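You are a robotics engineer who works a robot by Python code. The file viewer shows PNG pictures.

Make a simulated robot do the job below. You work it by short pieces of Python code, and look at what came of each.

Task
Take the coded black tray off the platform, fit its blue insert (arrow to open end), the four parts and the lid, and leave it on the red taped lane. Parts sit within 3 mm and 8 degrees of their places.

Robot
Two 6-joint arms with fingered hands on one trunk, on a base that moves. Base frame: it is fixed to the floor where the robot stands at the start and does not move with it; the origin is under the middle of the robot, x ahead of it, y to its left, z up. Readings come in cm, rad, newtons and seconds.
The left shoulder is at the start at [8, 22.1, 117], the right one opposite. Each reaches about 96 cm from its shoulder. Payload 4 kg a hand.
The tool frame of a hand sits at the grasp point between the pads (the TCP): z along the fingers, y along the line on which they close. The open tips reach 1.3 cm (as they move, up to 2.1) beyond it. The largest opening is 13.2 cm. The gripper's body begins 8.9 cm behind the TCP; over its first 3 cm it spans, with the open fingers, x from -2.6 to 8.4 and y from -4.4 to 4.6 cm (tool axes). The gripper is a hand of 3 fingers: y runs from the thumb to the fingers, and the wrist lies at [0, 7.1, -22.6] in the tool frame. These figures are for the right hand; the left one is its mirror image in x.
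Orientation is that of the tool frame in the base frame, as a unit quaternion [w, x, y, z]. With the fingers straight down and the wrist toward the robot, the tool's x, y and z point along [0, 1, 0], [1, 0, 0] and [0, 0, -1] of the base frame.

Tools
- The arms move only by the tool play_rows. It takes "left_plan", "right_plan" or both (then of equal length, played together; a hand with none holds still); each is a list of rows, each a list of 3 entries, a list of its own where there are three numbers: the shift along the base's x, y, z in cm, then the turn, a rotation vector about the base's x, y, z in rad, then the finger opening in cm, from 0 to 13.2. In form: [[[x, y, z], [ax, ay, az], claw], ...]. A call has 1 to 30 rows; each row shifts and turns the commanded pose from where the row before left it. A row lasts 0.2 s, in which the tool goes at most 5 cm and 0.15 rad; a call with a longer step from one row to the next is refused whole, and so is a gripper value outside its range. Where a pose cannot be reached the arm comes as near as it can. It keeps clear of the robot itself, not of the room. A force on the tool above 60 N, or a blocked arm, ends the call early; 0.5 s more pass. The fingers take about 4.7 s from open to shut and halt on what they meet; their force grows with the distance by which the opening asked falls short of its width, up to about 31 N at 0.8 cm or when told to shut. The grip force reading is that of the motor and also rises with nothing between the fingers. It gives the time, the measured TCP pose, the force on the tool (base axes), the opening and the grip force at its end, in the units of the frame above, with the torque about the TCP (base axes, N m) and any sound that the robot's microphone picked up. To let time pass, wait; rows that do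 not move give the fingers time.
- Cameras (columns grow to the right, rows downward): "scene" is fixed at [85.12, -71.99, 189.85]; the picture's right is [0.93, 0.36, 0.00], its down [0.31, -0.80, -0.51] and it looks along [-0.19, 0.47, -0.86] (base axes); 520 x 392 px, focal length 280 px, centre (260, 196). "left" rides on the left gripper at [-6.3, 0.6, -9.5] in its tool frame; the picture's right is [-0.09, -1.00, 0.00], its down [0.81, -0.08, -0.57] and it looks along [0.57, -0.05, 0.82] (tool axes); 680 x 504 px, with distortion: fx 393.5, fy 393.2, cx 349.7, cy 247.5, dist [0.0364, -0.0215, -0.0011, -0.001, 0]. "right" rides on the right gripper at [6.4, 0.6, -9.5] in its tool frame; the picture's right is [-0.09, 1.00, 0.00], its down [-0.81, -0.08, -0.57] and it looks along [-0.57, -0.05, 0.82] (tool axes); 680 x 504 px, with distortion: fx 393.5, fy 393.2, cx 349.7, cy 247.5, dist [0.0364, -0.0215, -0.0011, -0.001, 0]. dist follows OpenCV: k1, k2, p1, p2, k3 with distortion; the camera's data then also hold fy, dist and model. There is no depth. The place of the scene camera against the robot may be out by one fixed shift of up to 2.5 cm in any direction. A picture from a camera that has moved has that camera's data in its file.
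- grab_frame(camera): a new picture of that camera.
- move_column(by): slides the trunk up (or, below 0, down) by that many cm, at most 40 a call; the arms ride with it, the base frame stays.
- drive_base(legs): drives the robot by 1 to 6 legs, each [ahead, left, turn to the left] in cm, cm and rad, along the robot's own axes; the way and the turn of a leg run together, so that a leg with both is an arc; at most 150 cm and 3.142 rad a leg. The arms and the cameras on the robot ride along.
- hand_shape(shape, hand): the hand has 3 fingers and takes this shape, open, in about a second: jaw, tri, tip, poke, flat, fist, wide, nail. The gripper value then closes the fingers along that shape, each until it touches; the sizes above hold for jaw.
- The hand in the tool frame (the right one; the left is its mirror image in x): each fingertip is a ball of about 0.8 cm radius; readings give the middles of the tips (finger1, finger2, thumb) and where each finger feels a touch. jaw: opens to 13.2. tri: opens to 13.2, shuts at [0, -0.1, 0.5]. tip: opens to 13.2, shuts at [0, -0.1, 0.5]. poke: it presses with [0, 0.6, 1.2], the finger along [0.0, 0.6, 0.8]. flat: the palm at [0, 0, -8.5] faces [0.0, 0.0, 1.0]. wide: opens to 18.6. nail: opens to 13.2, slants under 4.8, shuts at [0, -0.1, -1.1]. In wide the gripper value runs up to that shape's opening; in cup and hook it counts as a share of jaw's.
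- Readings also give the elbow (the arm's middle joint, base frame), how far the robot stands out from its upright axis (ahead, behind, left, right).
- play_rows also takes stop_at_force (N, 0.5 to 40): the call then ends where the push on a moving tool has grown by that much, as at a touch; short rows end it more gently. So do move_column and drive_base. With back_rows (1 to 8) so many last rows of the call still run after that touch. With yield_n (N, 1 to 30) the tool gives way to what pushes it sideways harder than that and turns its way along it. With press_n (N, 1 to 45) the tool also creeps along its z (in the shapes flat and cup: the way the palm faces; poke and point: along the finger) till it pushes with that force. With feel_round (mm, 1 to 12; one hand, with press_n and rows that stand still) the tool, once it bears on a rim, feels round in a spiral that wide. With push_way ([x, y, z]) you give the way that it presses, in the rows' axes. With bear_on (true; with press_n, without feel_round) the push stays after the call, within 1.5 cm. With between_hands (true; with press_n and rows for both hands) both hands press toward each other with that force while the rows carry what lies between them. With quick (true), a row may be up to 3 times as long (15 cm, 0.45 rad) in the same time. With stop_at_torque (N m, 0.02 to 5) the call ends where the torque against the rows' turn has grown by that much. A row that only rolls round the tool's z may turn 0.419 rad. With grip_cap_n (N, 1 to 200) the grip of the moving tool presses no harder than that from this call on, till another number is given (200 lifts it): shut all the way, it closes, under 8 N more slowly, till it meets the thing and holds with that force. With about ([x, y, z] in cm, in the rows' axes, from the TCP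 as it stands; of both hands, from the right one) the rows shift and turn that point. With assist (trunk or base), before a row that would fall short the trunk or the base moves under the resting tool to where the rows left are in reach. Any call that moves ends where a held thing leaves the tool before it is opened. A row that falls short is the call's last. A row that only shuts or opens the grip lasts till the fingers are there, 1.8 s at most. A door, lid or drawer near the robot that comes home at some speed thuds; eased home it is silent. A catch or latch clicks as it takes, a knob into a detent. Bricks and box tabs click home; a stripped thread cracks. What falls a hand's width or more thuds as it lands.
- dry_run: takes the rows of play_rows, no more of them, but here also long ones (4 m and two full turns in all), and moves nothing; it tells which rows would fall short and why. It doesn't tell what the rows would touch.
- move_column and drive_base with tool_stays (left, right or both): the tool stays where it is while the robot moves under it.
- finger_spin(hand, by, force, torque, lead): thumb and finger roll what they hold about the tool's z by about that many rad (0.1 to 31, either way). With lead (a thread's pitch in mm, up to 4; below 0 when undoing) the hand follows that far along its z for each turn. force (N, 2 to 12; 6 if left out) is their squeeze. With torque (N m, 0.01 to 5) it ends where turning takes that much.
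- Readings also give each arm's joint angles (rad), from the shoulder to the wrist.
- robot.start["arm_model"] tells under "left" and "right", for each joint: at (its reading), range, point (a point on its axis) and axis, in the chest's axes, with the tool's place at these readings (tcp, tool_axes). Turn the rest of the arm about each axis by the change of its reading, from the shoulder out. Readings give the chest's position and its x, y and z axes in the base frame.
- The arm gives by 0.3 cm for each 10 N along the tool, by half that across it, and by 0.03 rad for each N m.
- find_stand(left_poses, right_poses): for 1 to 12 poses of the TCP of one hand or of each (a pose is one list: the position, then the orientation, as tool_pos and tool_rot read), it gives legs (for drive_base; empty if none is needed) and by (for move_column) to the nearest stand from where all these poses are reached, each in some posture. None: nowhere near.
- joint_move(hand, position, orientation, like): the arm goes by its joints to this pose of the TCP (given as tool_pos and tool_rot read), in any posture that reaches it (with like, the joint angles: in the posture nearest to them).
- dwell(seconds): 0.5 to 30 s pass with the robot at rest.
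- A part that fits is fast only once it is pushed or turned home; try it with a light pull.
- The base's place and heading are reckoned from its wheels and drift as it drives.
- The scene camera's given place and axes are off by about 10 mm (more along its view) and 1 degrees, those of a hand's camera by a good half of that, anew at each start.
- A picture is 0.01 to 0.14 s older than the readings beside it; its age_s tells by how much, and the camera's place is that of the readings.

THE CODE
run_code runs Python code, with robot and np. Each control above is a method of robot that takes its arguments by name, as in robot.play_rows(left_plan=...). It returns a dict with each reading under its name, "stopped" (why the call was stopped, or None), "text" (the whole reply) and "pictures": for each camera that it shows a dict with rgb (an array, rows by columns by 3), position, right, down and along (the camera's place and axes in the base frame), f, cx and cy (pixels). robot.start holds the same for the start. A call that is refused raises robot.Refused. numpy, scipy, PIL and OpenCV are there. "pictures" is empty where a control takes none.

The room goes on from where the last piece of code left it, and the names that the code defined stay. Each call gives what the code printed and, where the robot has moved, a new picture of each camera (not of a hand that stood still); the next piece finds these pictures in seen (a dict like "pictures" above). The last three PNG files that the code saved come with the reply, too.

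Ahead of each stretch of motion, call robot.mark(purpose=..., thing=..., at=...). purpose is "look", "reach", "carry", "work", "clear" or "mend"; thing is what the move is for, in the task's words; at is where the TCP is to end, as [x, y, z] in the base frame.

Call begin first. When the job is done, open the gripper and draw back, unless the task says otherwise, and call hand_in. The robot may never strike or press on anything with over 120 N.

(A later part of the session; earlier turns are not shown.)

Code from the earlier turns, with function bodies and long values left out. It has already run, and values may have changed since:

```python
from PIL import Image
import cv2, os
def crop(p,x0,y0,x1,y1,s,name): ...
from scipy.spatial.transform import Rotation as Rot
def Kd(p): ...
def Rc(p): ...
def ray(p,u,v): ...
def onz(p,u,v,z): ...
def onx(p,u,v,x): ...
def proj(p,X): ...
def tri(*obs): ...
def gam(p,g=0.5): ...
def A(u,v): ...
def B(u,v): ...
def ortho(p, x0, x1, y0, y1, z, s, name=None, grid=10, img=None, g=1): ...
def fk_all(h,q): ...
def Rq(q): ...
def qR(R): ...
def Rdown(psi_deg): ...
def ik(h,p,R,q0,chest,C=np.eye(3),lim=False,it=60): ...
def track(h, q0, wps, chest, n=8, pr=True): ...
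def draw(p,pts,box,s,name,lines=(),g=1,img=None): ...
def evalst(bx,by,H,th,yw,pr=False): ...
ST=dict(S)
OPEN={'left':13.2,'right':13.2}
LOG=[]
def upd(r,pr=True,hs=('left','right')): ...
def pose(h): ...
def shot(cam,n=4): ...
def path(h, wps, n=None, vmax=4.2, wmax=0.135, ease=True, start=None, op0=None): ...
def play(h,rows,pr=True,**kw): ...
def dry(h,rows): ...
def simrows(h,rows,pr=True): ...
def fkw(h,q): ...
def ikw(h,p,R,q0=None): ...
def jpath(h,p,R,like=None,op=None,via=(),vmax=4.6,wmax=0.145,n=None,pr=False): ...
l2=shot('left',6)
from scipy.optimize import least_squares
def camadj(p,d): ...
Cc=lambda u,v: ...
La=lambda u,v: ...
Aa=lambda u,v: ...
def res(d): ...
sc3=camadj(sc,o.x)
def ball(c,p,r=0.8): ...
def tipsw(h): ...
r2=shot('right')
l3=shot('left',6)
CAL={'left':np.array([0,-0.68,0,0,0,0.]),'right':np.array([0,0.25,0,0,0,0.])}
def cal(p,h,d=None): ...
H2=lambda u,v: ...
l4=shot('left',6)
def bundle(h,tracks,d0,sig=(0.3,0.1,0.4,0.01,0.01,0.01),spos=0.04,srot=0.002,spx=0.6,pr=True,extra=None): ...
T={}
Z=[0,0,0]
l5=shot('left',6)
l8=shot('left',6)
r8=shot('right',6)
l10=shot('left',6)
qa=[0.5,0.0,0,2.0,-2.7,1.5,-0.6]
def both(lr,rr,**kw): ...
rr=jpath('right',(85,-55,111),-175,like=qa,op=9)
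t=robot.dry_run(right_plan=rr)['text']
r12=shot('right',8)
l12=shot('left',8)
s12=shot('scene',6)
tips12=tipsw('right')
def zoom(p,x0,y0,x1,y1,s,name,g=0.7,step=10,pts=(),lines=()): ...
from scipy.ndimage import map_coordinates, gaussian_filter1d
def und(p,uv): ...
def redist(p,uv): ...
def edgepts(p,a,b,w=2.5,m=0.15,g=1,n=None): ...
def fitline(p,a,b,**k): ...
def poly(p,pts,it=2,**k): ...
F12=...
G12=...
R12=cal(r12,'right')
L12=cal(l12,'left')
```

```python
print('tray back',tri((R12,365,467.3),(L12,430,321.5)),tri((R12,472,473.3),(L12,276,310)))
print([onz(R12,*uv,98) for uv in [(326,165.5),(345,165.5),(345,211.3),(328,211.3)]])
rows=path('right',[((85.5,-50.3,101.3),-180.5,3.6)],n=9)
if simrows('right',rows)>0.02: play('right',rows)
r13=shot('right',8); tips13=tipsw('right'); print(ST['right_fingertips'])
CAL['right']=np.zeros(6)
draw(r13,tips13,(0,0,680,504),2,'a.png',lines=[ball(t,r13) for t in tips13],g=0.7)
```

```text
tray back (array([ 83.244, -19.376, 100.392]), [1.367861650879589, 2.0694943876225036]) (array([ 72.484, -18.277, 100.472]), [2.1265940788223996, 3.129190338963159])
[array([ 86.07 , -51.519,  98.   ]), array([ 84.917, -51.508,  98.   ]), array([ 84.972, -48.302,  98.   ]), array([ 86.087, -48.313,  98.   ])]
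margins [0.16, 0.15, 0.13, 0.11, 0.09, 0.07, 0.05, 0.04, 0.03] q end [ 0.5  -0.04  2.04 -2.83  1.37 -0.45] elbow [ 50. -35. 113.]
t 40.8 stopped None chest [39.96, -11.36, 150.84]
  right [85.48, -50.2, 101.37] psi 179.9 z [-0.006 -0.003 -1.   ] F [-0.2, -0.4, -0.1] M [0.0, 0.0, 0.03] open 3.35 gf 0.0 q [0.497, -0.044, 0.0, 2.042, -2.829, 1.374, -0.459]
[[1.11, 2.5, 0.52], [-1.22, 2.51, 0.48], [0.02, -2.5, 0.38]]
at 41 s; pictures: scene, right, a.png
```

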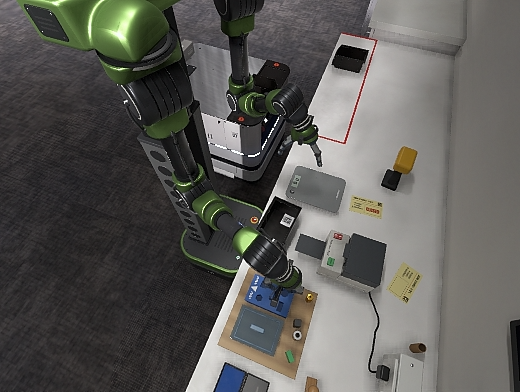

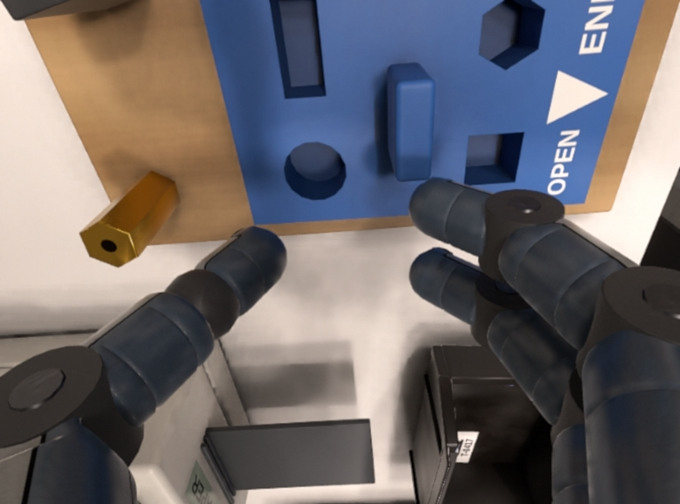

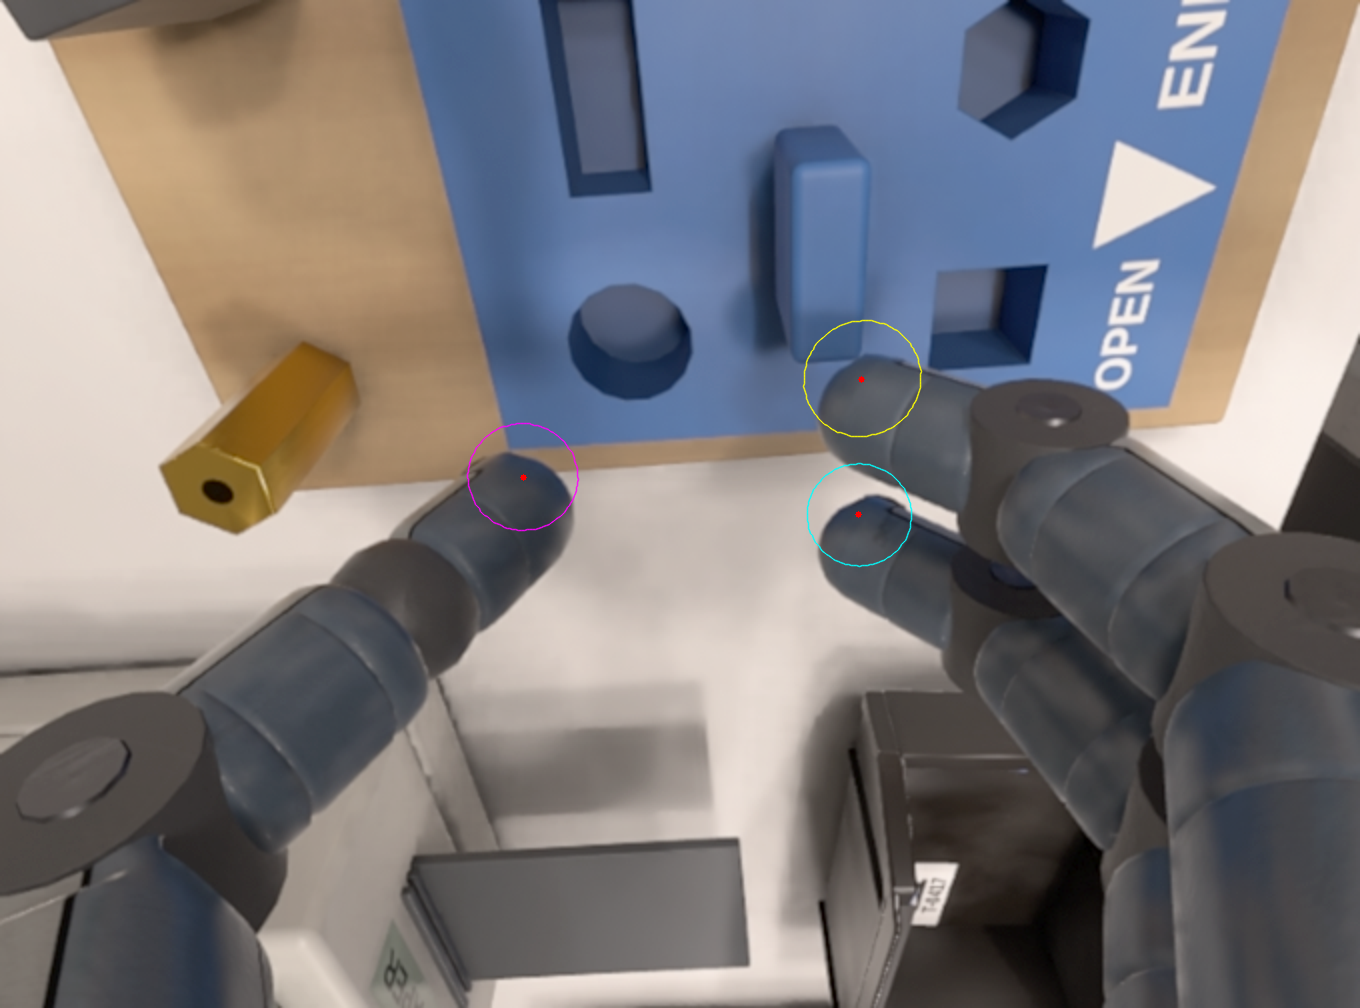

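```python
l13=shot('left',8); s13=shot('scene',6)
print(r13['position'],r13['right'],r13['along'],r13['tool']); print(r12['position'],r12['right'],r12['along'],r12['tool'])
print('left pic change',np.abs(l13['rgb'][:400].astype(float)-l12['rgb'][:400]).mean())
F13=dict(sq=poly(r13,[H2(936,271),H2(1048,264),H2(1031,362),H2(929,368)]),arrow=poly(r13,[H2(1117,141),H2(1218,187),H2(1093,249)]))
for k in F13:
    for a,b in zip(F12[k],F13[k]): print(k,onz(r12,*a,95.2),onz(r13,*b,95.2),tri((r12,*a),(r13,*b)))
print('hex top',tri((r12,196,211),(r13,*H2(218,491))))
print('label',tri((r12,421.3,372),(r13,*H2(957,864))))
print('tongue',tri((r12,341,344),(r13,*H2(739,838))))
draw(sc3,tips13,(225,190,345,340),8,'a.png',img=s13['rgb'],g=0.7)
draw(sc3,tips12,(225,190,345,340),8,'b.png',img=s12['rgb'],g=0.7)
crop(l13,240,250,580,504,4,'c.png')
```

```text
[ 84.79 -56.45 110.8 ] [-0.996  0.094  0.004] [ 0.05  0.57 -0.82] (array([ 85.48, -50.2 , 101.37]), array([[-0.001, -1.   , -0.006],
       [-1.   ,  0.001, -0.003],
       [ 0.003,  0.006, -1.   ]]))
[ 84.8  -61.35 120.39] [-1.     0.01   0.001] [ 0.005  0.581 -0.814] (array([ 84.9 , -55.01, 111.12]), array([[ 0.083, -0.997, -0.   ],
       [-0.996, -0.083,  0.008],
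       [-0.008, -0.   , -1.   ]]))
left pic change 2.048061274509804
sq [ 83.203 -48.66   95.2  ] [ 80.505 -50.641  95.2  ] (array([ 84.11 , -55.514, 108.578]), [3.54319819598291, 19.950189313865053])
sq [ 81.02  -48.621  95.2  ] [ 78.301 -50.543  95.2  ] (array([ 82.813, -54.537, 106.393]), [6.460319265589127, 21.633014829247877])
sq [ 81.073 -46.456  95.2  ] [ 78.337 -48.366  95.2  ] (array([ 82.939, -53.874, 106.835]), [12.227128785932795, 40.74524749701657])
sq [ 83.21  -46.484  95.2  ] [ 80.514 -48.426  95.2  ] (array([ 84.235, -55.302, 109.396]), [12.560272150417536, 88.14219345571199])
arrow [ 80.21  -50.821  95.2  ] [ 77.447 -52.755  95.2  ] (array([ 82.059, -55.035, 105.108]), [1.8747525410600117, 5.73523251171153])
arrow [ 78.122 -49.81   95.2  ] [ 75.372 -51.721  95.2  ] (array([ 80.638, -54.203, 104.205]), [6.001639240470995, 16.166600356199904])
arrow [ 80.248 -48.822  95.2  ] [ 77.478 -50.772  95.2  ] (array([ 82.284, -54.366, 105.791]), [6.64191245082072, 20.59127502088378])
hex top (array([ 94.924, -48.467,  97.988]), [1.1847811288368235, 1.9774421015249963])
label (array([ 77.22 , -24.859,  92.994]), [0.4076468365997585, 0.52736496902618])
tongue (array([ 85.718, -34.396,  97.205]), [1.1227539170857008, 1.6178397038978063])
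at 41 s; pictures: a.png, b.png, c.png
```

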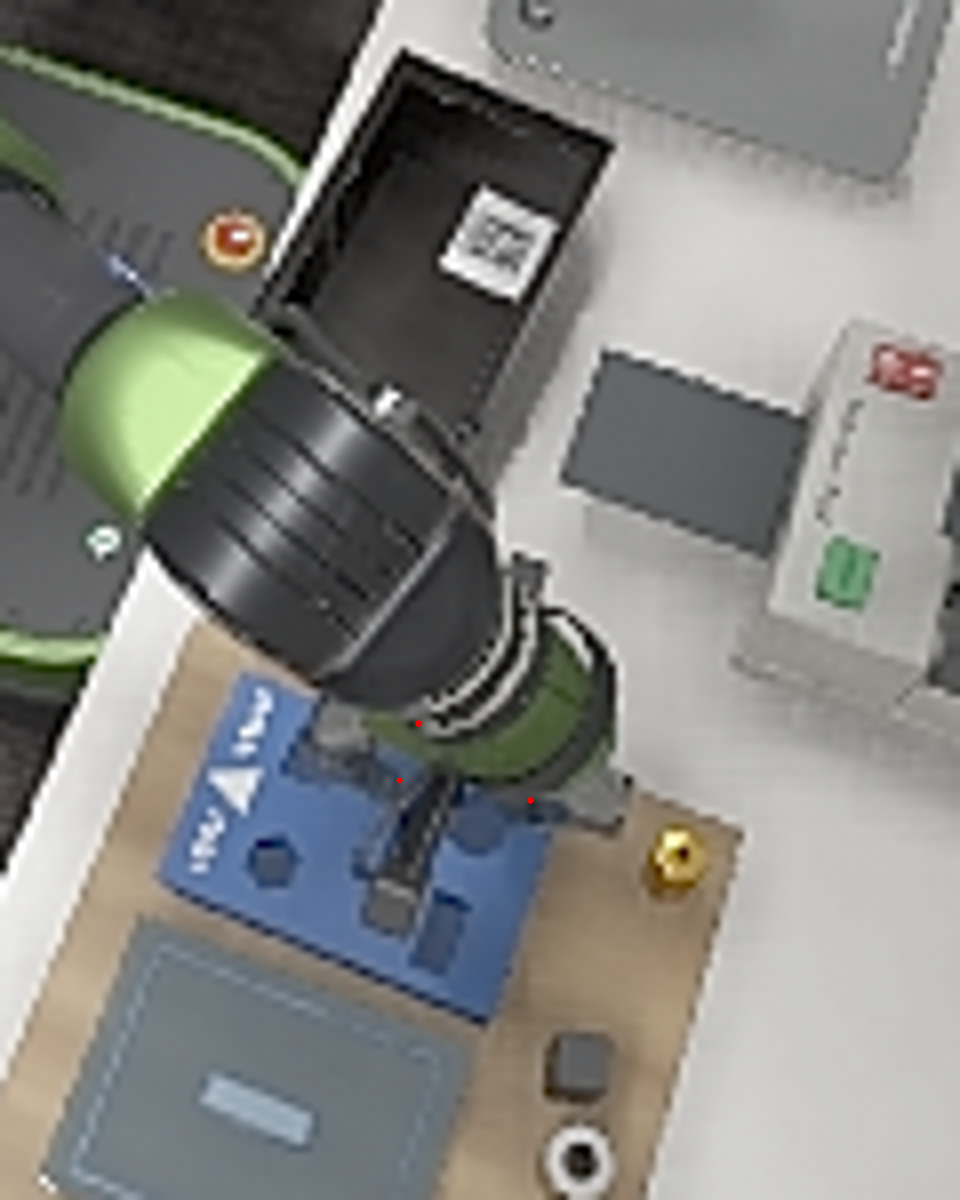

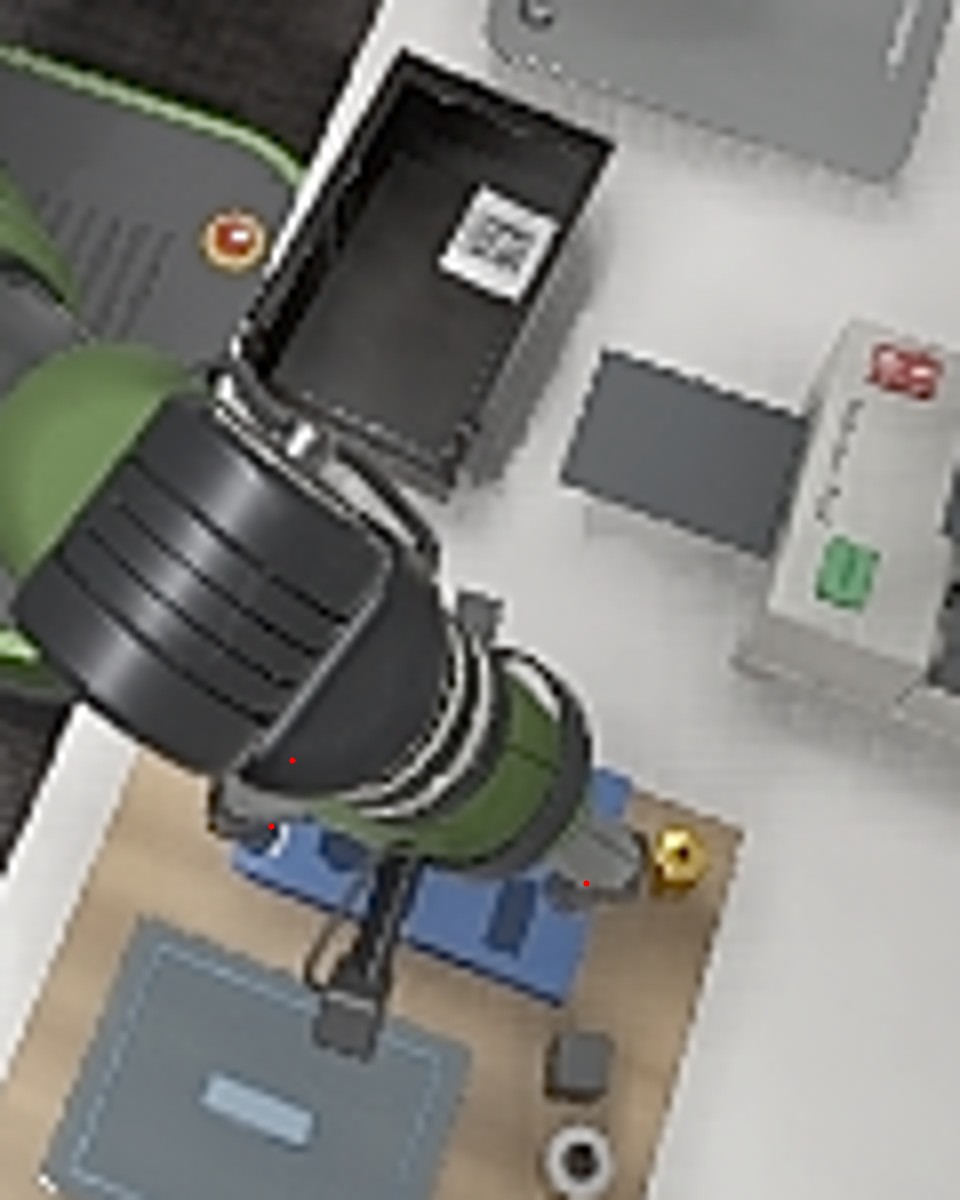

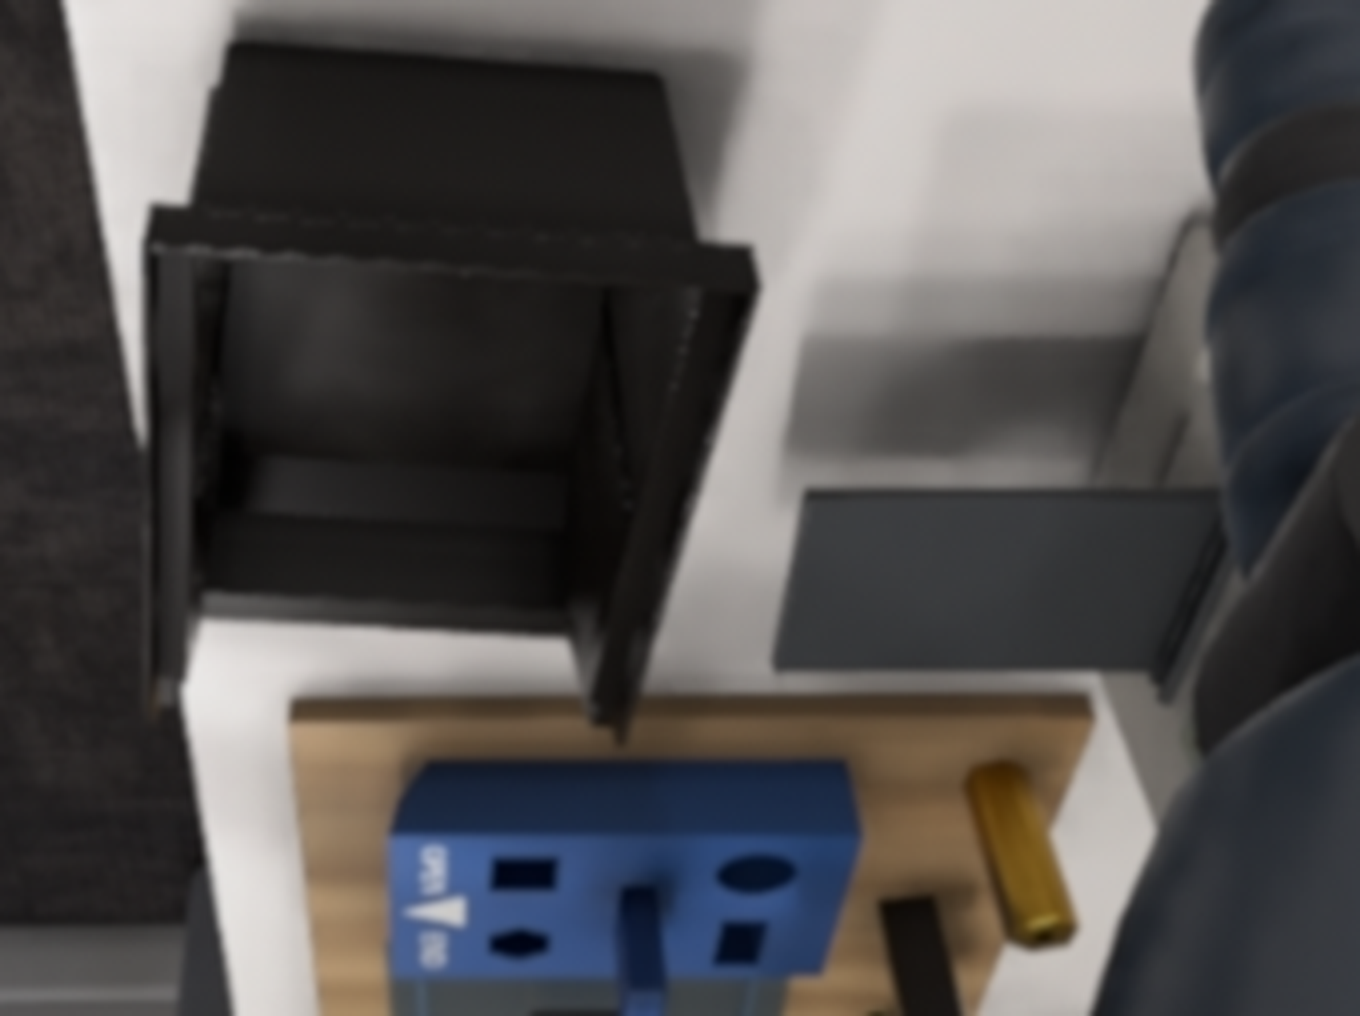

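```python
zoom(r13,230,0,680,260,3.4,'a.png',step=20)
zoom(r13,200,160,520,330,4.6,'b.png',g=0.55)
zoom(l13,300,410,520,504,7,'c.png')
print(ST['text'][-400:])
```

```text
: [0.497, -0.044, 0.0, 2.042, -2.829, 1.374, -0.459]
right_elbow: [49.65, -34.3, 113.45]
right joints allow a turn about the tool's z of: [0.0, -1.222]
trunk travel left (down, up): [-76.2, 7.8]
robot x, y, heading: [39.52, -11.06, 0.002]
stands out: [52.4, 29.0, 32.0, 47.7]
chest position: [39.96, -11.36, 150.84]
chest axes: [[1.0, 0.0013, -0.0014], [-0.0013, 1.0, 0.0005], [0.0014, -0.0005, 1.0]]
at 41 s; pictures: a.png, b.png, c.png
```

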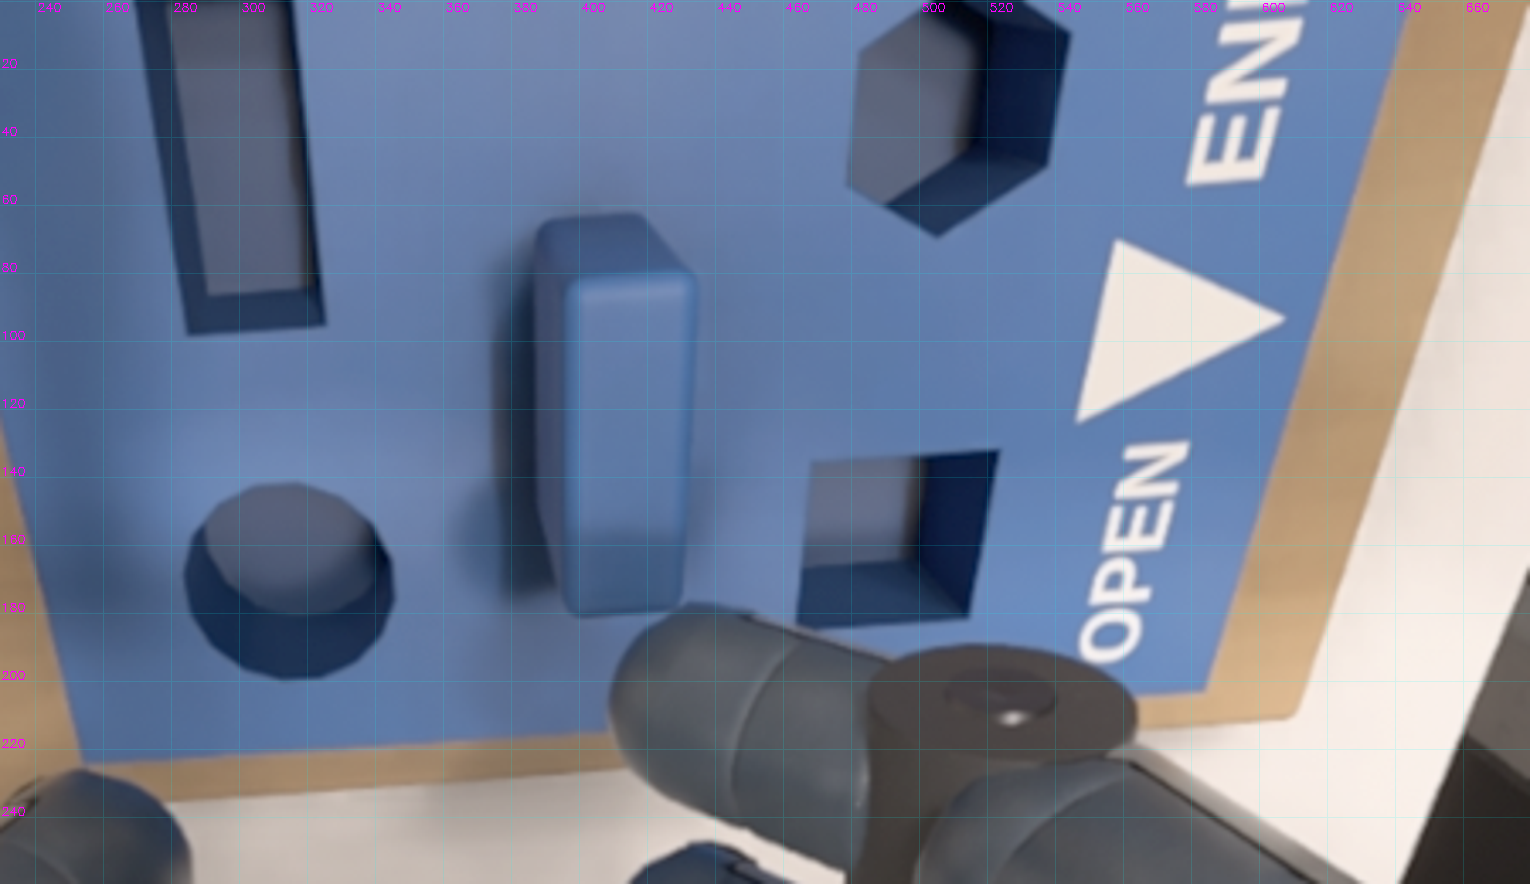

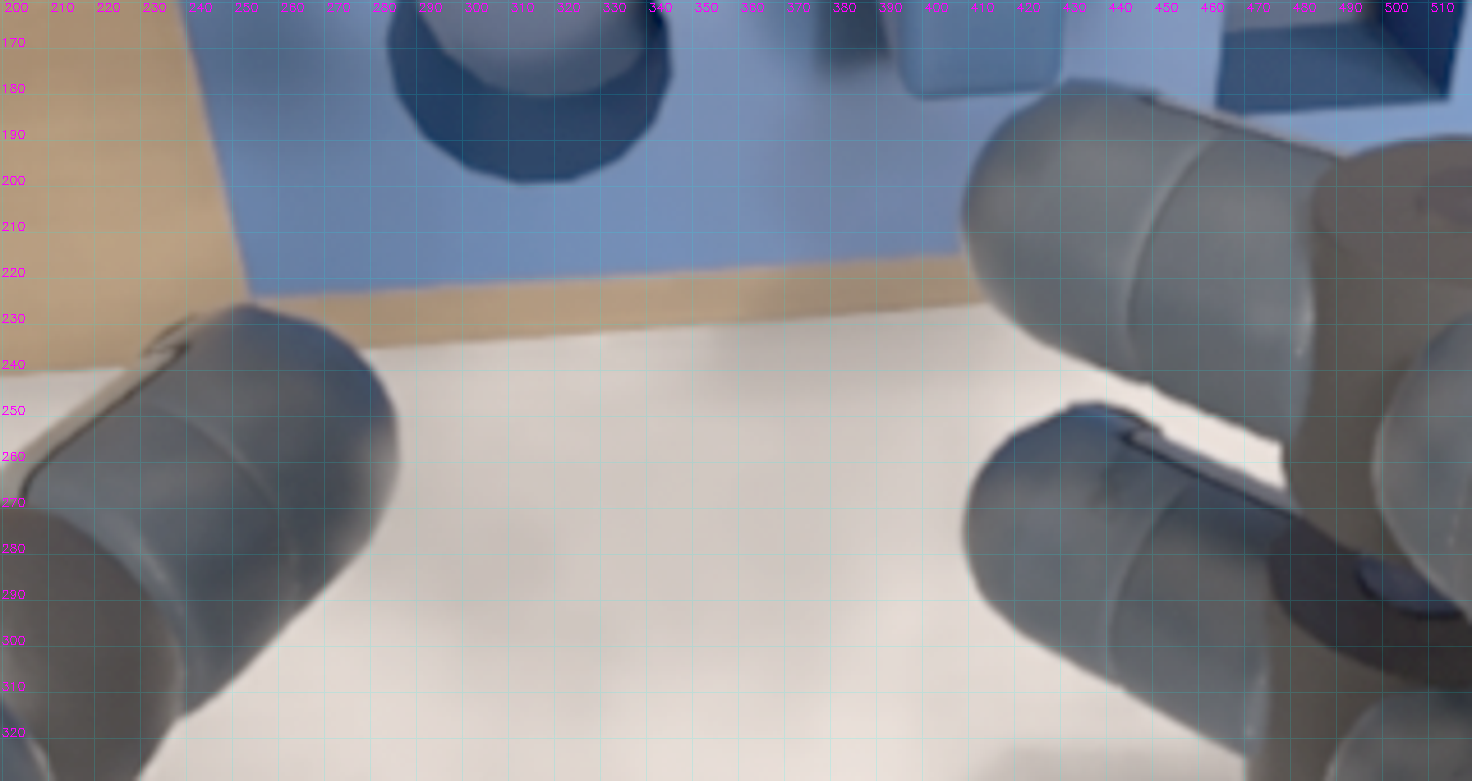

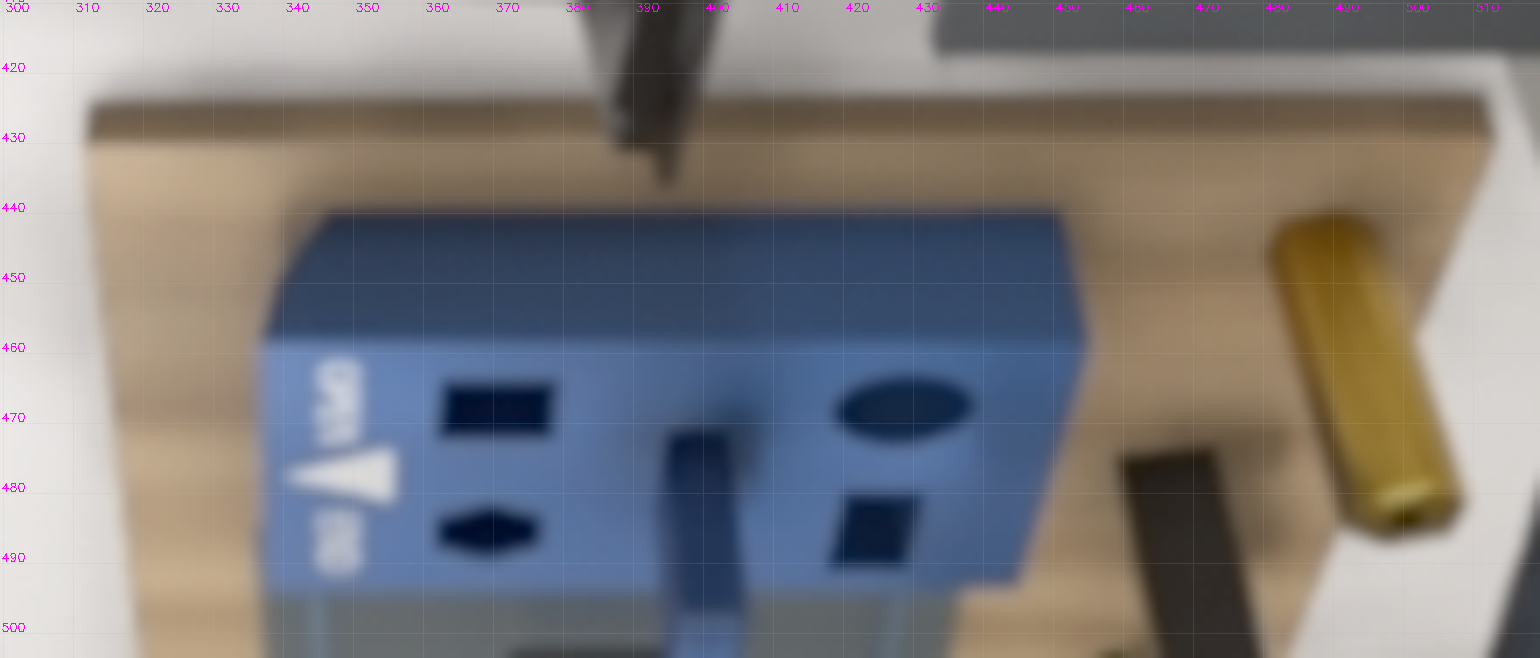

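```python
def chain(p,pts,it=2,**k):
    pts=np.array(pts,float)
    for _ in range(it):
        Ls=[fitline(p,pts[i],pts[i+1],**k) for i in range(len(pts)-1)]; c=np.array([np.cross(Ls[i],Ls[i+1]) for i in range(len(Ls)-1)]); pts[1:-1]=redist(p,c[:,:2]/c[:,2:])
    return pts[1:-1]
class Fit:
    def __init__(s): s.v={}; s.prior={}; s.terms=[]
    def var(s,n,x0,sig=None):
        s.v[n]=np.atleast_1d(np.array(x0,float))
        if sig is not None: s.prior[n]=(s.v[n].copy(),np.array(sig,float))
    def add(s,name,f): s.terms=[t for t in s.terms if t[0]!=name]+[(name,f)]
    def solve(s,free=None,pr=True):
        ks=list(s.v) if free is None else free; ix=np.cumsum([0]+[len(s.v[k]) for k in ks])
        class D(dict):
            def __getitem__(d,k): d.used.add(k); return dict.__getitem__(d,k)
        def un(x):
            V=dict(s.v); V.update({k:x[ix[i]:ix[i+1]] for i,k in enumerate(ks)}); return V
        terms=s.terms+[('prior '+k,(lambda V,k=k:(V[k]-s.prior[k][0])/s.prior[k][1])) for k in ks if k in s.prior]; T=[]
        for n,f in terms:
            d=D(s.v); d.used=set(); r=np.ravel(f(d)); u=[i for i,k in enumerate(ks) if k in d.used]
            if u: T.append((n,f,u,len(r)))
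        ro=np.cumsum([0]+[t[3] for t in T])
        def F(x): V=un(x); return np.concatenate([np.ravel(t[1](V)) for t in T])
        def J(x):
            x=x.copy(); V=un(x); M=np.zeros((ro[-1],len(x)))
            for j,(n,f,u,m) in enumerate(T):
                r0=np.ravel(f(V))
                for i in u:
                    for c in range(ix[i],ix[i+1]):
                        x[c]+=1e-5; M[ro[j]:ro[j+1],c]=(np.ravel(f(V))-r0)/1e-5; x[c]-=1e-5
            return M
        o=least_squares(F,np.concatenate([s.v[k] for k in ks]),J,loss='soft_l1',f_scale=1.5,x_scale='jac',max_nfev=60)
        s.v=un(o.x); sd=np.sqrt(np.abs(np.diag(np.linalg.pinv(o.jac.T@o.jac,hermitian=True)))); s.sd={k:sd[ix[i]:ix[i+1]] for i,k in enumerate(ks)}
        if pr: print('rms',np.sqrt(np.mean(o.fun**2)).round(2),'; worst:',[(n,round(float(np.abs(o.fun[ro[j]:ro[j+1]]).max()),1)) for j,(n,f,u,m) in enumerate(T) if np.abs(o.fun[ro[j]:ro[j+1]]).max()>2.2])
    def show(s,*ks):
        for k in ks: print(k,s.v[k].round(4).tolist(),'sd',s.sd.get(k,np.zeros(1)).round(3).tolist())
def rod(v): return cv2.Rodrigues(np.array(v,float))[0]
def mount(ps):
    t=np.mean([p['tool'][1].T@(p['position']-p['tool'][0]) for p in ps],0); R=Rot.from_matrix([p['tool'][1].T@Rc(p) for p in ps]).mean().as_matrix(); return t,R
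for p in [r2,r8,r12,r13]: print(p['tool'][1].T@(p['position']-p['tool'][0]),p['tool'][1].T@p['along'])
MT={'left':mount([l2,l3,l4,l5,l8,l10,l12]),'right':mount([r2,r8,r12,r13])}
def toolof(p,h):
    t,Rm=MT[h]; R=Rot.from_matrix(Rc(p)).as_matrix()@Rm.T; return p['position']-R@t,R
KK,DD=Kd(r12)
def pcam(c):
    a=c[:,0]/c[:,2]; b=c[:,1]/c[:,2]; r2=a*a+b*b; f=1+DD[0]*r2+DD[1]*r2*r2
    return np.c_[KK[0,0]*(a*f+2*DD[2]*a*b+DD[3]*(r2+2*a*a))+KK[0,2],KK[1,1]*(b*f+DD[2]*(r2+2*b*b)+2*DD[3]*a*b)+KK[1,2]]
def ptool(V,h,X):
    d=V['c'+h]; t,Rm=MT[h]; return pcam((np.atleast_2d(X)-t-d[:3])@(rod(d[3:])@Rm))
VW={}; G=Fit()
G.var('cleft',np.zeros(6),[.5,.5,.5,.012,.012,.012]); G.var('cright',np.zeros(6),[.5,.5,.5,.012,.012,.012]); G.var('armL',np.zeros(3),[.15]*3)
def view(n,p,h,sp=0.05,sr=0.002):
    VW[n]=(h,)+toolof(p,h)+(p,); G.var('v'+n,np.zeros(6),[sp]*3+[sr]*3)
def vtool(V,n):
    h,p,R,_=VW[n]; d=V['v'+n]; return p+d[:3]+(V['armL'] if h=='left' else 0),rod(d[3:])@R
def pw(V,n,X):
    p,R=vtool(V,n); return ptool(V,VW[n][0],(np.atleast_2d(X)-p)@R)
def vcam(n):
    h=VW[n][0]; p,R=vtool(G.v,n); d=G.v['c'+h]; t,Rm=MT[h]; q=dict(VW[n][3]); M=R@rod(d[3:])@Rm; q['position']=p+R@(t+d[:3]); q['right'],q['down'],q['along']=M.T; return q
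for n,p,h in [('r12',r12,'right'),('r13',r13,'right'),('l12',l12,'left'),('l10',l10,'left'),('l8',l8,'left'),('l2',l2,'left'),('l3',l3,'left'),('l4',l4,'left')]: view(n,p,h)
QD=np.array([[1,-1],[-1,-1],[-1,1],[1,1]])/2.
G.var('idim',[14.8,9.3]); G.var('irect',[4.2,-2.3,1.5,3.1]); G.var('isq',[-3.1,2.3,2.1,2.1]); G.var('ihex',[-3.1,-2.3,2.0]); G.var('iarrow',[-5,-1,-7,0,-5,1])
def ifeat(V,k):
    if k=='out': P=QD*V['idim']
    elif k in('rect','sq'): a=V['i'+k]; P=a[:2]+QD*a[2:]
    elif k=='hex': a=V['ihex']; t=np.radians(-90-60*np.arange(6)); P=a[:2]+a[2]/np.sqrt(3)*np.c_[np.cos(t),np.sin(t)]
    elif k=='round': a=V['iround']; t=np.radians(22.5*np.arange(16)); P=a[:2]+a[2]/2*np.c_[np.cos(t),np.sin(t)]
    else: P=V['iarrow'].reshape(3,2)
    return np.c_[P,np.zeros(len(P))]
G.var('iz',[95.]); G.var('ip0',[85,-50,0]); G.var('ip1',[82.3,-52,0])
def flat(P,a,z): return P@rod([0,0,a[2]]).T+np.r_[a[:2],z]
def obs_ins(vn,pn,k,uv,idx=None,s=0.35,zn='iz'):
    uv=np.array(uv,float); idx=list(range(len(uv))) if idx is None else idx
    G.add(f'{vn} {pn} {k}{idx[0]}',lambda V:(pw(V,vn,flat(ifeat(V,k)[idx],V[pn],V[zn]))-uv)/s)
for k in F12: obs_ins('r12','ip0',k,F12[k])
for k in ['out','rect','sq']: obs_ins('l12','ip0',k,G12[k],s=0.5)
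for k in F13: obs_ins('r13','ip1',k,F13[k])
obs_ins('r13','ip1','rect',chain(r13,[(316.3,2),(325.6,95.3),(284.5,98.4),(270,2)]),[2,3])
obs_ins('r13','ip1','hex',chain(r13,[(531,0),(544.7,9.5),(538,48.5),(505.3,69.6),(478.4,54.3),(482,16),(504,1)]),[1,2,3,4,5])
La_,Lb_,Lc_=fitline(r13,(644.5,2),(584.3,203)),fitline(r13,(405,215),(253.7,224.3),m=0.05),fitline(r13,(253.7,224.3),(201,2)); c=np.array([np.cross(La_,Lb_),np.cross(Lb_,Lc_)]); c=redist(r13,c[:,:2]/c[:,2:]); print(c)
obs_ins('r13','ip1','out',c,[2,3],s=0.5)
obs_ins('l12','ip1','sq',poly(l13,[(378.4,472),(362.3,472),(362.7,464),(379,464)],w=1.5),s=0.5)
obs_ins('l12','ip1','rect',poly(l13,[(428.7,490.6),(417.8,490.6),(420.6,480.2),(431.4,480.2)],w=1.5),s=0.5)
Z4=lambda u,v:(260+u/4-.375,400+v/4-.375)
obs_ins('l10','ip0','sq',poly(l10,[Z4(703,360),Z4(577,360),Z4(585,299),Z4(718,299)]),s=0.5)
Z8=lambda u,v:(240+u/4-.375,320+v/4-.375)
obs_ins('l8','ip0','hex',poly(l8,[Z8(634,377),Z8(588,362),Z8(591,331),Z8(638,315),Z8(682,330),Z8(679,360)],w=1.5),s=0.6)
obs_ins('l8','ip0','out',[Z8(1083,405),Z8(445,408)],[0,1],s=0.7)
def point(n,obs,s=0.7):
    G.var('P'+n,tri(*[(vcam(v),*uv) for v,uv in obs])[0])
    for v,uv in obs: G.add(f'P{n} {v}',lambda V,v=v,uv=uv:(pw(V,v,V['P'+n])[0]-uv)/s)
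point('hextop',[('r12',(195.3,211.2)),('r13',H2(218,491)),('l12',(500.5,483.3))])
point('tongue',[('r12',(341.5,343.7)),('r13',H2(739,838)),('l12',(432.5,417.3))])
point('tongue2',[('r12',(342,394.5)),('r13',H2(749,964)),('l12',(440.6,371.8))])
point('brd',[('r12',(505,215.7)),('r13',(610.5,210.5)),('l12',(311.8,430)),('l10',Z4(62,95))])
point('tb1',[('r12',(365,467.3)),('l12',(430,321.5))],1.0); point('tb2',[('r12',(472,473.3)),('l12',(276,310))],1.0)
nm={id(l2):'l2',id(l3):'l3',id(l4):'l4'}
for n in ['hex1','hex2','hex3','hex4','rimN','rimF','ledgeN','ledgeF','lipN','lipF','label','label2']: point('pl'+n,[(nm[id(p)],uv) for p,uv in T[n]],1.0)
G.var('vis',[0.1,-0.15],[0.15,0.2])
pads=np.array([[1.17,1.71,0.5],[-1.17,1.71,0.5],[0,-1.7,0.4]]); puv=np.array([[408.5,206.5],[408.8,274],[286,256]])
G.add('padsR',lambda V:(ptool(V,'right',pads+np.c_[np.zeros(3),np.array([1,1,-1])*V['vis'][0],np.ones(3)*V['vis'][1]])-puv)/np.array([2.5,2.0]))
# the open fingers, seen by both (mirror-image) hands: same points
G.var('f1',[1.17,6.7,0.2],[.03,.5,.5]); G.var('th',[0,-6.9,0.2],[.03,.5,.5])
def mir(V):
    f=V['f1']; t=V['th']; P=np.array([f,f*[-1,1,1],t])
    return np.r_[(ptool(V,'right',P)-[[593,191],[572.5,262],[123,270]]).ravel(),(ptool(V,'left',P*[-1,1,1])-[[93.7,194],[115.3,259],[538,267]]).ravel()]/np.tile([1.5,3.5],6)
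G.add('mirror',mir)
G.solve(); G.show('cleft','cright','armL','vis','idim','irect','isq','ihex','iz','ip0','ip1','Phextop','Ptb1','Ptb2','Pbrd','Ptongue','PplrimN','PplrimF','Ppllabel','vr12','vr13','vl12','f1','th')
```

```text
[ 6.359  0.439 -9.42 ] [-0.572 -0.054  0.819]
[ 6.482  0.475 -9.562] [-0.572 -0.056  0.818]
[ 6.231  0.625 -9.323] [-0.572 -0.053  0.819]
[ 6.278  0.734 -9.408] [-0.572 -0.054  0.818]
[[583.916 203.157]
 [253.96  224.518]]
rms 0.68 ; worst: [('r13 ip1 sq0', 2.6), ('PplrimN l3', 2.9), ('PpllipN l2', 4.0)]
cleft [-0.5549, -0.742, -0.0827, 0.0007, 0.0012, 0.0154] sd [0.126, 0.08, 0.221, 0.003, 0.003, 0.004]
cright [0.0002, 0.0454, 0.3447, -0.0025, 0.0166, -0.0101] sd [0.115, 0.061, 0.207, 0.003, 0.004, 0.004]
armL [-0.1012, -0.0122, 0.1388] sd [0.114, 0.141, 0.111]
vis [0.0702, -0.1805] sd [0.051, 0.167]
idim [14.3581, 9.073] sd [0.062, 0.043]
irect [4.1807, -2.2361, 1.5087, 3.0959] sd [0.022, 0.017, 0.016, 0.023]
isq [-2.9962, 2.2516, 2.0962, 2.086] sd [0.018, 0.016, 0.016, 0.018]
ihex [-3.0054, -2.232, 2.0119] sd [0.02, 0.016, 0.012]
iz [95.2952] sd [0.2]
ip0 [84.931, -50.6431, -0.0023] sd [0.082, 0.097, 0.004]
ip1 [82.4992, -52.3123, -0.0116] sd [0.082, 0.1, 0.004]
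Phextop [94.6256, -48.7982, 97.7087] sd [0.101, 0.11, 0.207]
Ptb1 [83.107, -20.0907, 99.5478] sd [0.13, 0.174, 0.231]
Ptb2 [72.0592, -18.8073, 99.4989] sd [0.138, 0.174, 0.236]
Pbrd [72.3717, -45.674, 92.785] sd [0.105, 0.1, 0.204]
Ptongue [85.3571, -35.8639, 97.296] sd [0.093, 0.122, 0.207]
PplrimN [37.6425, 49.2662, 72.0117] sd [0.219, 0.167, 0.261]
PplrimF [37.5226, 60.7937, 72.347] sd [0.235, 0.17, 0.265]
Ppllabel [28.019, 60.0423, 65.2878] sd [0.215, 0.192, 0.441]
vr12 [-0.0527, -0.0187, 0.0071, -0.0005, 0.0001, -0.0001] sd [0.056, 0.045, 0.043, 0.002, 0.002, 0.002]
vr13 [0.0759, 0.0202, -0.021, 0.0001, -0.0003, 0.0006] sd [0.058, 0.044, 0.044, 0.002, 0.002, 0.002]
vl12 [-0.0027, -0.0091, 0.0119, -0.0002, 0.0009, -0.0007] sd [0.048, 0.049, 0.047, 0.002, 0.002, 0.002]
f1 [1.1647, 6.6327, 0.4255] sd [0.026, 0.123, 0.194]
th [-0.0027, -6.401, -0.0642] sd [0.03, 0.135, 0.211]
at 41 s; pictures: none, as the robot has not moved
```

```python
print(l12['position'],l13['position'],l12['along'],l13['along'],l12['tool'][0],l13['tool'][0])
print(np.array([r['right_tool_pos'] for r in LOG]))
print(cv2.phaseCorrelate(l12['rgb'][:250,200:520,1].astype(np.float32),l13['rgb'][:250,200:520,1].astype(np.float32)))
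c12,c13=vcam('r12'),vcam('r13'); iz=G.v['iz'][0]
def loc(X,pn): a=G.v[pn]; return (X-np.r_[a[:2],iz])@rod([0,0,a[2]])
print('base -y edge',loc(onz(c12,336,147.6,iz),'ip0'),loc(onz(c13,403,62.7,iz),'ip1'))
for hh in [2.6,2.8,3.0,3.2]:
    print(hh,[loc(onz(c12,*uv,iz+hh),'ip0')[:2] for uv in [(336,211.5),(326.5,188),(345,188)]],[loc(onz(c13,*uv,iz+hh),'ip1')[:2] for uv in [(412,180.5),(394.5,130),(432.5,130)]])
for c,pn,pts in [(c12,'ip0',[(268.3,198),(304.3,201),(285,183.3),(287.5,215.5)]),(c13,'ip1',[(283.7,168),(345.7,174),(313,141.3),(316.5,199.5)])]:
    print([loc(onz(c,*uv,iz),pn)[:2] for uv in pts])
```

```text
[ 76.72   0.33 119.59] [ 76.72   0.36 119.59] [ 0.007 -0.573 -0.819] [ 0.007 -0.574 -0.819] [ 76.94  -6.12 110.06] [ 76.94  -6.09 110.06]
[[ 26.73 -21.03 158.19]
 [ 26.82 -21.01 158.22]
 [ 26.82 -20.98 158.23]
 [ 26.85 -20.99 158.32]
 [ 26.85 -20.99 158.32]
 [ 26.83 -21.02 158.32]
 [ 26.77 -21.09 158.19]
 [ 66.75 -32.52 158.18]
 [ 66.42 -32.46 158.23]
 [ 66.44 -32.45 158.22]
 [ 66.41 -32.46 158.23]
 [ 84.9  -55.01 111.12]
 [ 85.48 -50.2  101.37]]
((-0.041958598030419125, 0.2611919483428977), 0.9853176231384277)
base -y edge [ 0.617 -1.546  0.   ] [ 0.596 -1.574  0.   ]
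2.6 [array([0.608, 1.724]), array([1.165, 0.066]), array([0.022, 0.063])] [array([0.569, 1.712]), array([ 1.159, -0.074]), array([-0.05 ,  0.018])]
2.8 [array([0.601, 1.611]), array([ 1.153, -0.032]), array([ 0.019, -0.034])] [array([0.598, 1.62 ]), array([ 1.178, -0.138]), array([-0.011, -0.048])]
3.0 [array([0.593, 1.499]), array([ 1.141, -0.129]), array([ 0.017, -0.131])] [array([0.627, 1.527]), array([ 1.197, -0.202]), array([ 0.027, -0.113])]
3.2 [array([0.586, 1.387]), array([ 1.128, -0.226]), array([ 0.015, -0.229])] [array([0.655, 1.435]), array([ 1.217, -0.266]), array([ 0.066, -0.179])]
[array([5.426, 2.115]), array([2.923, 2.343]), array([4.155, 0.987]), array([4.209, 3.522])]
[array([5.416, 1.983]), array([2.922, 2.424]), array([4.092, 0.97 ]), array([4.258, 3.496])]
at 41 s; pictures: none, as the robot has not moved
```

```python
G.var('iround',[4.17,2.24,2.54],[.02]*3)
CMD={'right':(np.array([85.55,-50.22,101.33]),Rdown(-180.3)),'left':(np.array([77.,-6.05,110.03]),Rdown(-185))}
_p,_R=vtool(G.v,'r13'); print(_p,_R[:,2],np.degrees(np.arctan2(_R[1,1],_R[0,1])))
CMD['right']=(CMD['right'][0],Rot.from_matrix([_R,Rdown(-180.5)]).mean().as_matrix())
def after(h,rows,r):
    import re
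    p,R=CMD[h]; n=len(rows)
    if r['stopped']:
        m=re.search(r'row (\d+)',r['stopped']); n=int(m.group(1))-1 if m else 0
    for dp,dr,o in rows[:n]: p=p+dp; R=rod(dr)@R
    if r['stopped'] and n<len(rows):
        d=np.array(rows[n][0],float); e=np.array(r[h+'_tool_pos'])-p
        p=p+d*(e@d)/(d@d) if d@d>0 else p
    CMD[h]=(p,R)
def go(h,wps,pr=True,pk={},**kw):
    rows=path(h,wps,start=CMD[h],**pk); m=simrows(h,rows,False); assert m>0.015,('margin',m,simrows(h,rows))
    return run(h,rows,pr,**kw)
def run(h,rows,pr=True,**kw):
    r=play(h,rows,pr,**kw); after(h,rows,r)
    if pr: print('  cmd',CMD[h][0],'meas-cmd',pose(h)[0]-CMD[h][0],Rot.from_matrix(pose(h)[1]@CMD[h][1].T).as_rotvec(),'touch',r.get(h+'_touch'),[l for l in r['text'].split('\n') if 'sound' in l or 'heard' in l])
    return r
robot.mark(purpose='reach',thing='blue insert',at=[83.1,-52.3,97.3])
go('right',[((83.15,-52.3,100.0),-180.6,None),((83.1,-52.32,97.3),None,None)],pk=dict(vmax=1.3))
r14=shot('right',8); l14=shot('left',8); view('r14',r14,'right'); c14=vcam('r14')
def inslines(pn,z=None):
    z=G.v['iz'] if z is None else z; L=[flat(ifeat(G.v,k),G.v[pn],z) for k in ['out','rect','sq','hex','round']]; L.append(flat(np.c_[QD*[1.2,3.15]+[.6,0],np.full(4,2.9)],G.v[pn],z)); return [np.r_[a,a[:1]] for a in L]
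draw(c14,tipsw('right'),(0,0,680,504),2,'a.png',lines=inslines('ip1'),g=0.7)
```

```text
[ 85.383 -50.119 101.33 ] [-0.005 -0.003 -1.   ] -179.9603229377297
t 42.8 stopped None chest [39.96, -11.36, 150.84]
  right [83.1, -52.34, 97.26] psi 179.4 z [-0.006 -0.003 -1.   ] F [0.6, 0.1, -0.6] M [-0.02, -0.01, 0.04] open 3.51 gf 0.0 q [0.586, -0.098, 0.0, 1.976, -2.773, 1.286, -0.572]
  cmd [ 83.1  -52.32  97.3 ] meas-cmd [ 0.   -0.02 -0.04] [-0.003  0.006 -0.001] touch None []
at 43 s; pictures: scene, right, a.png
```

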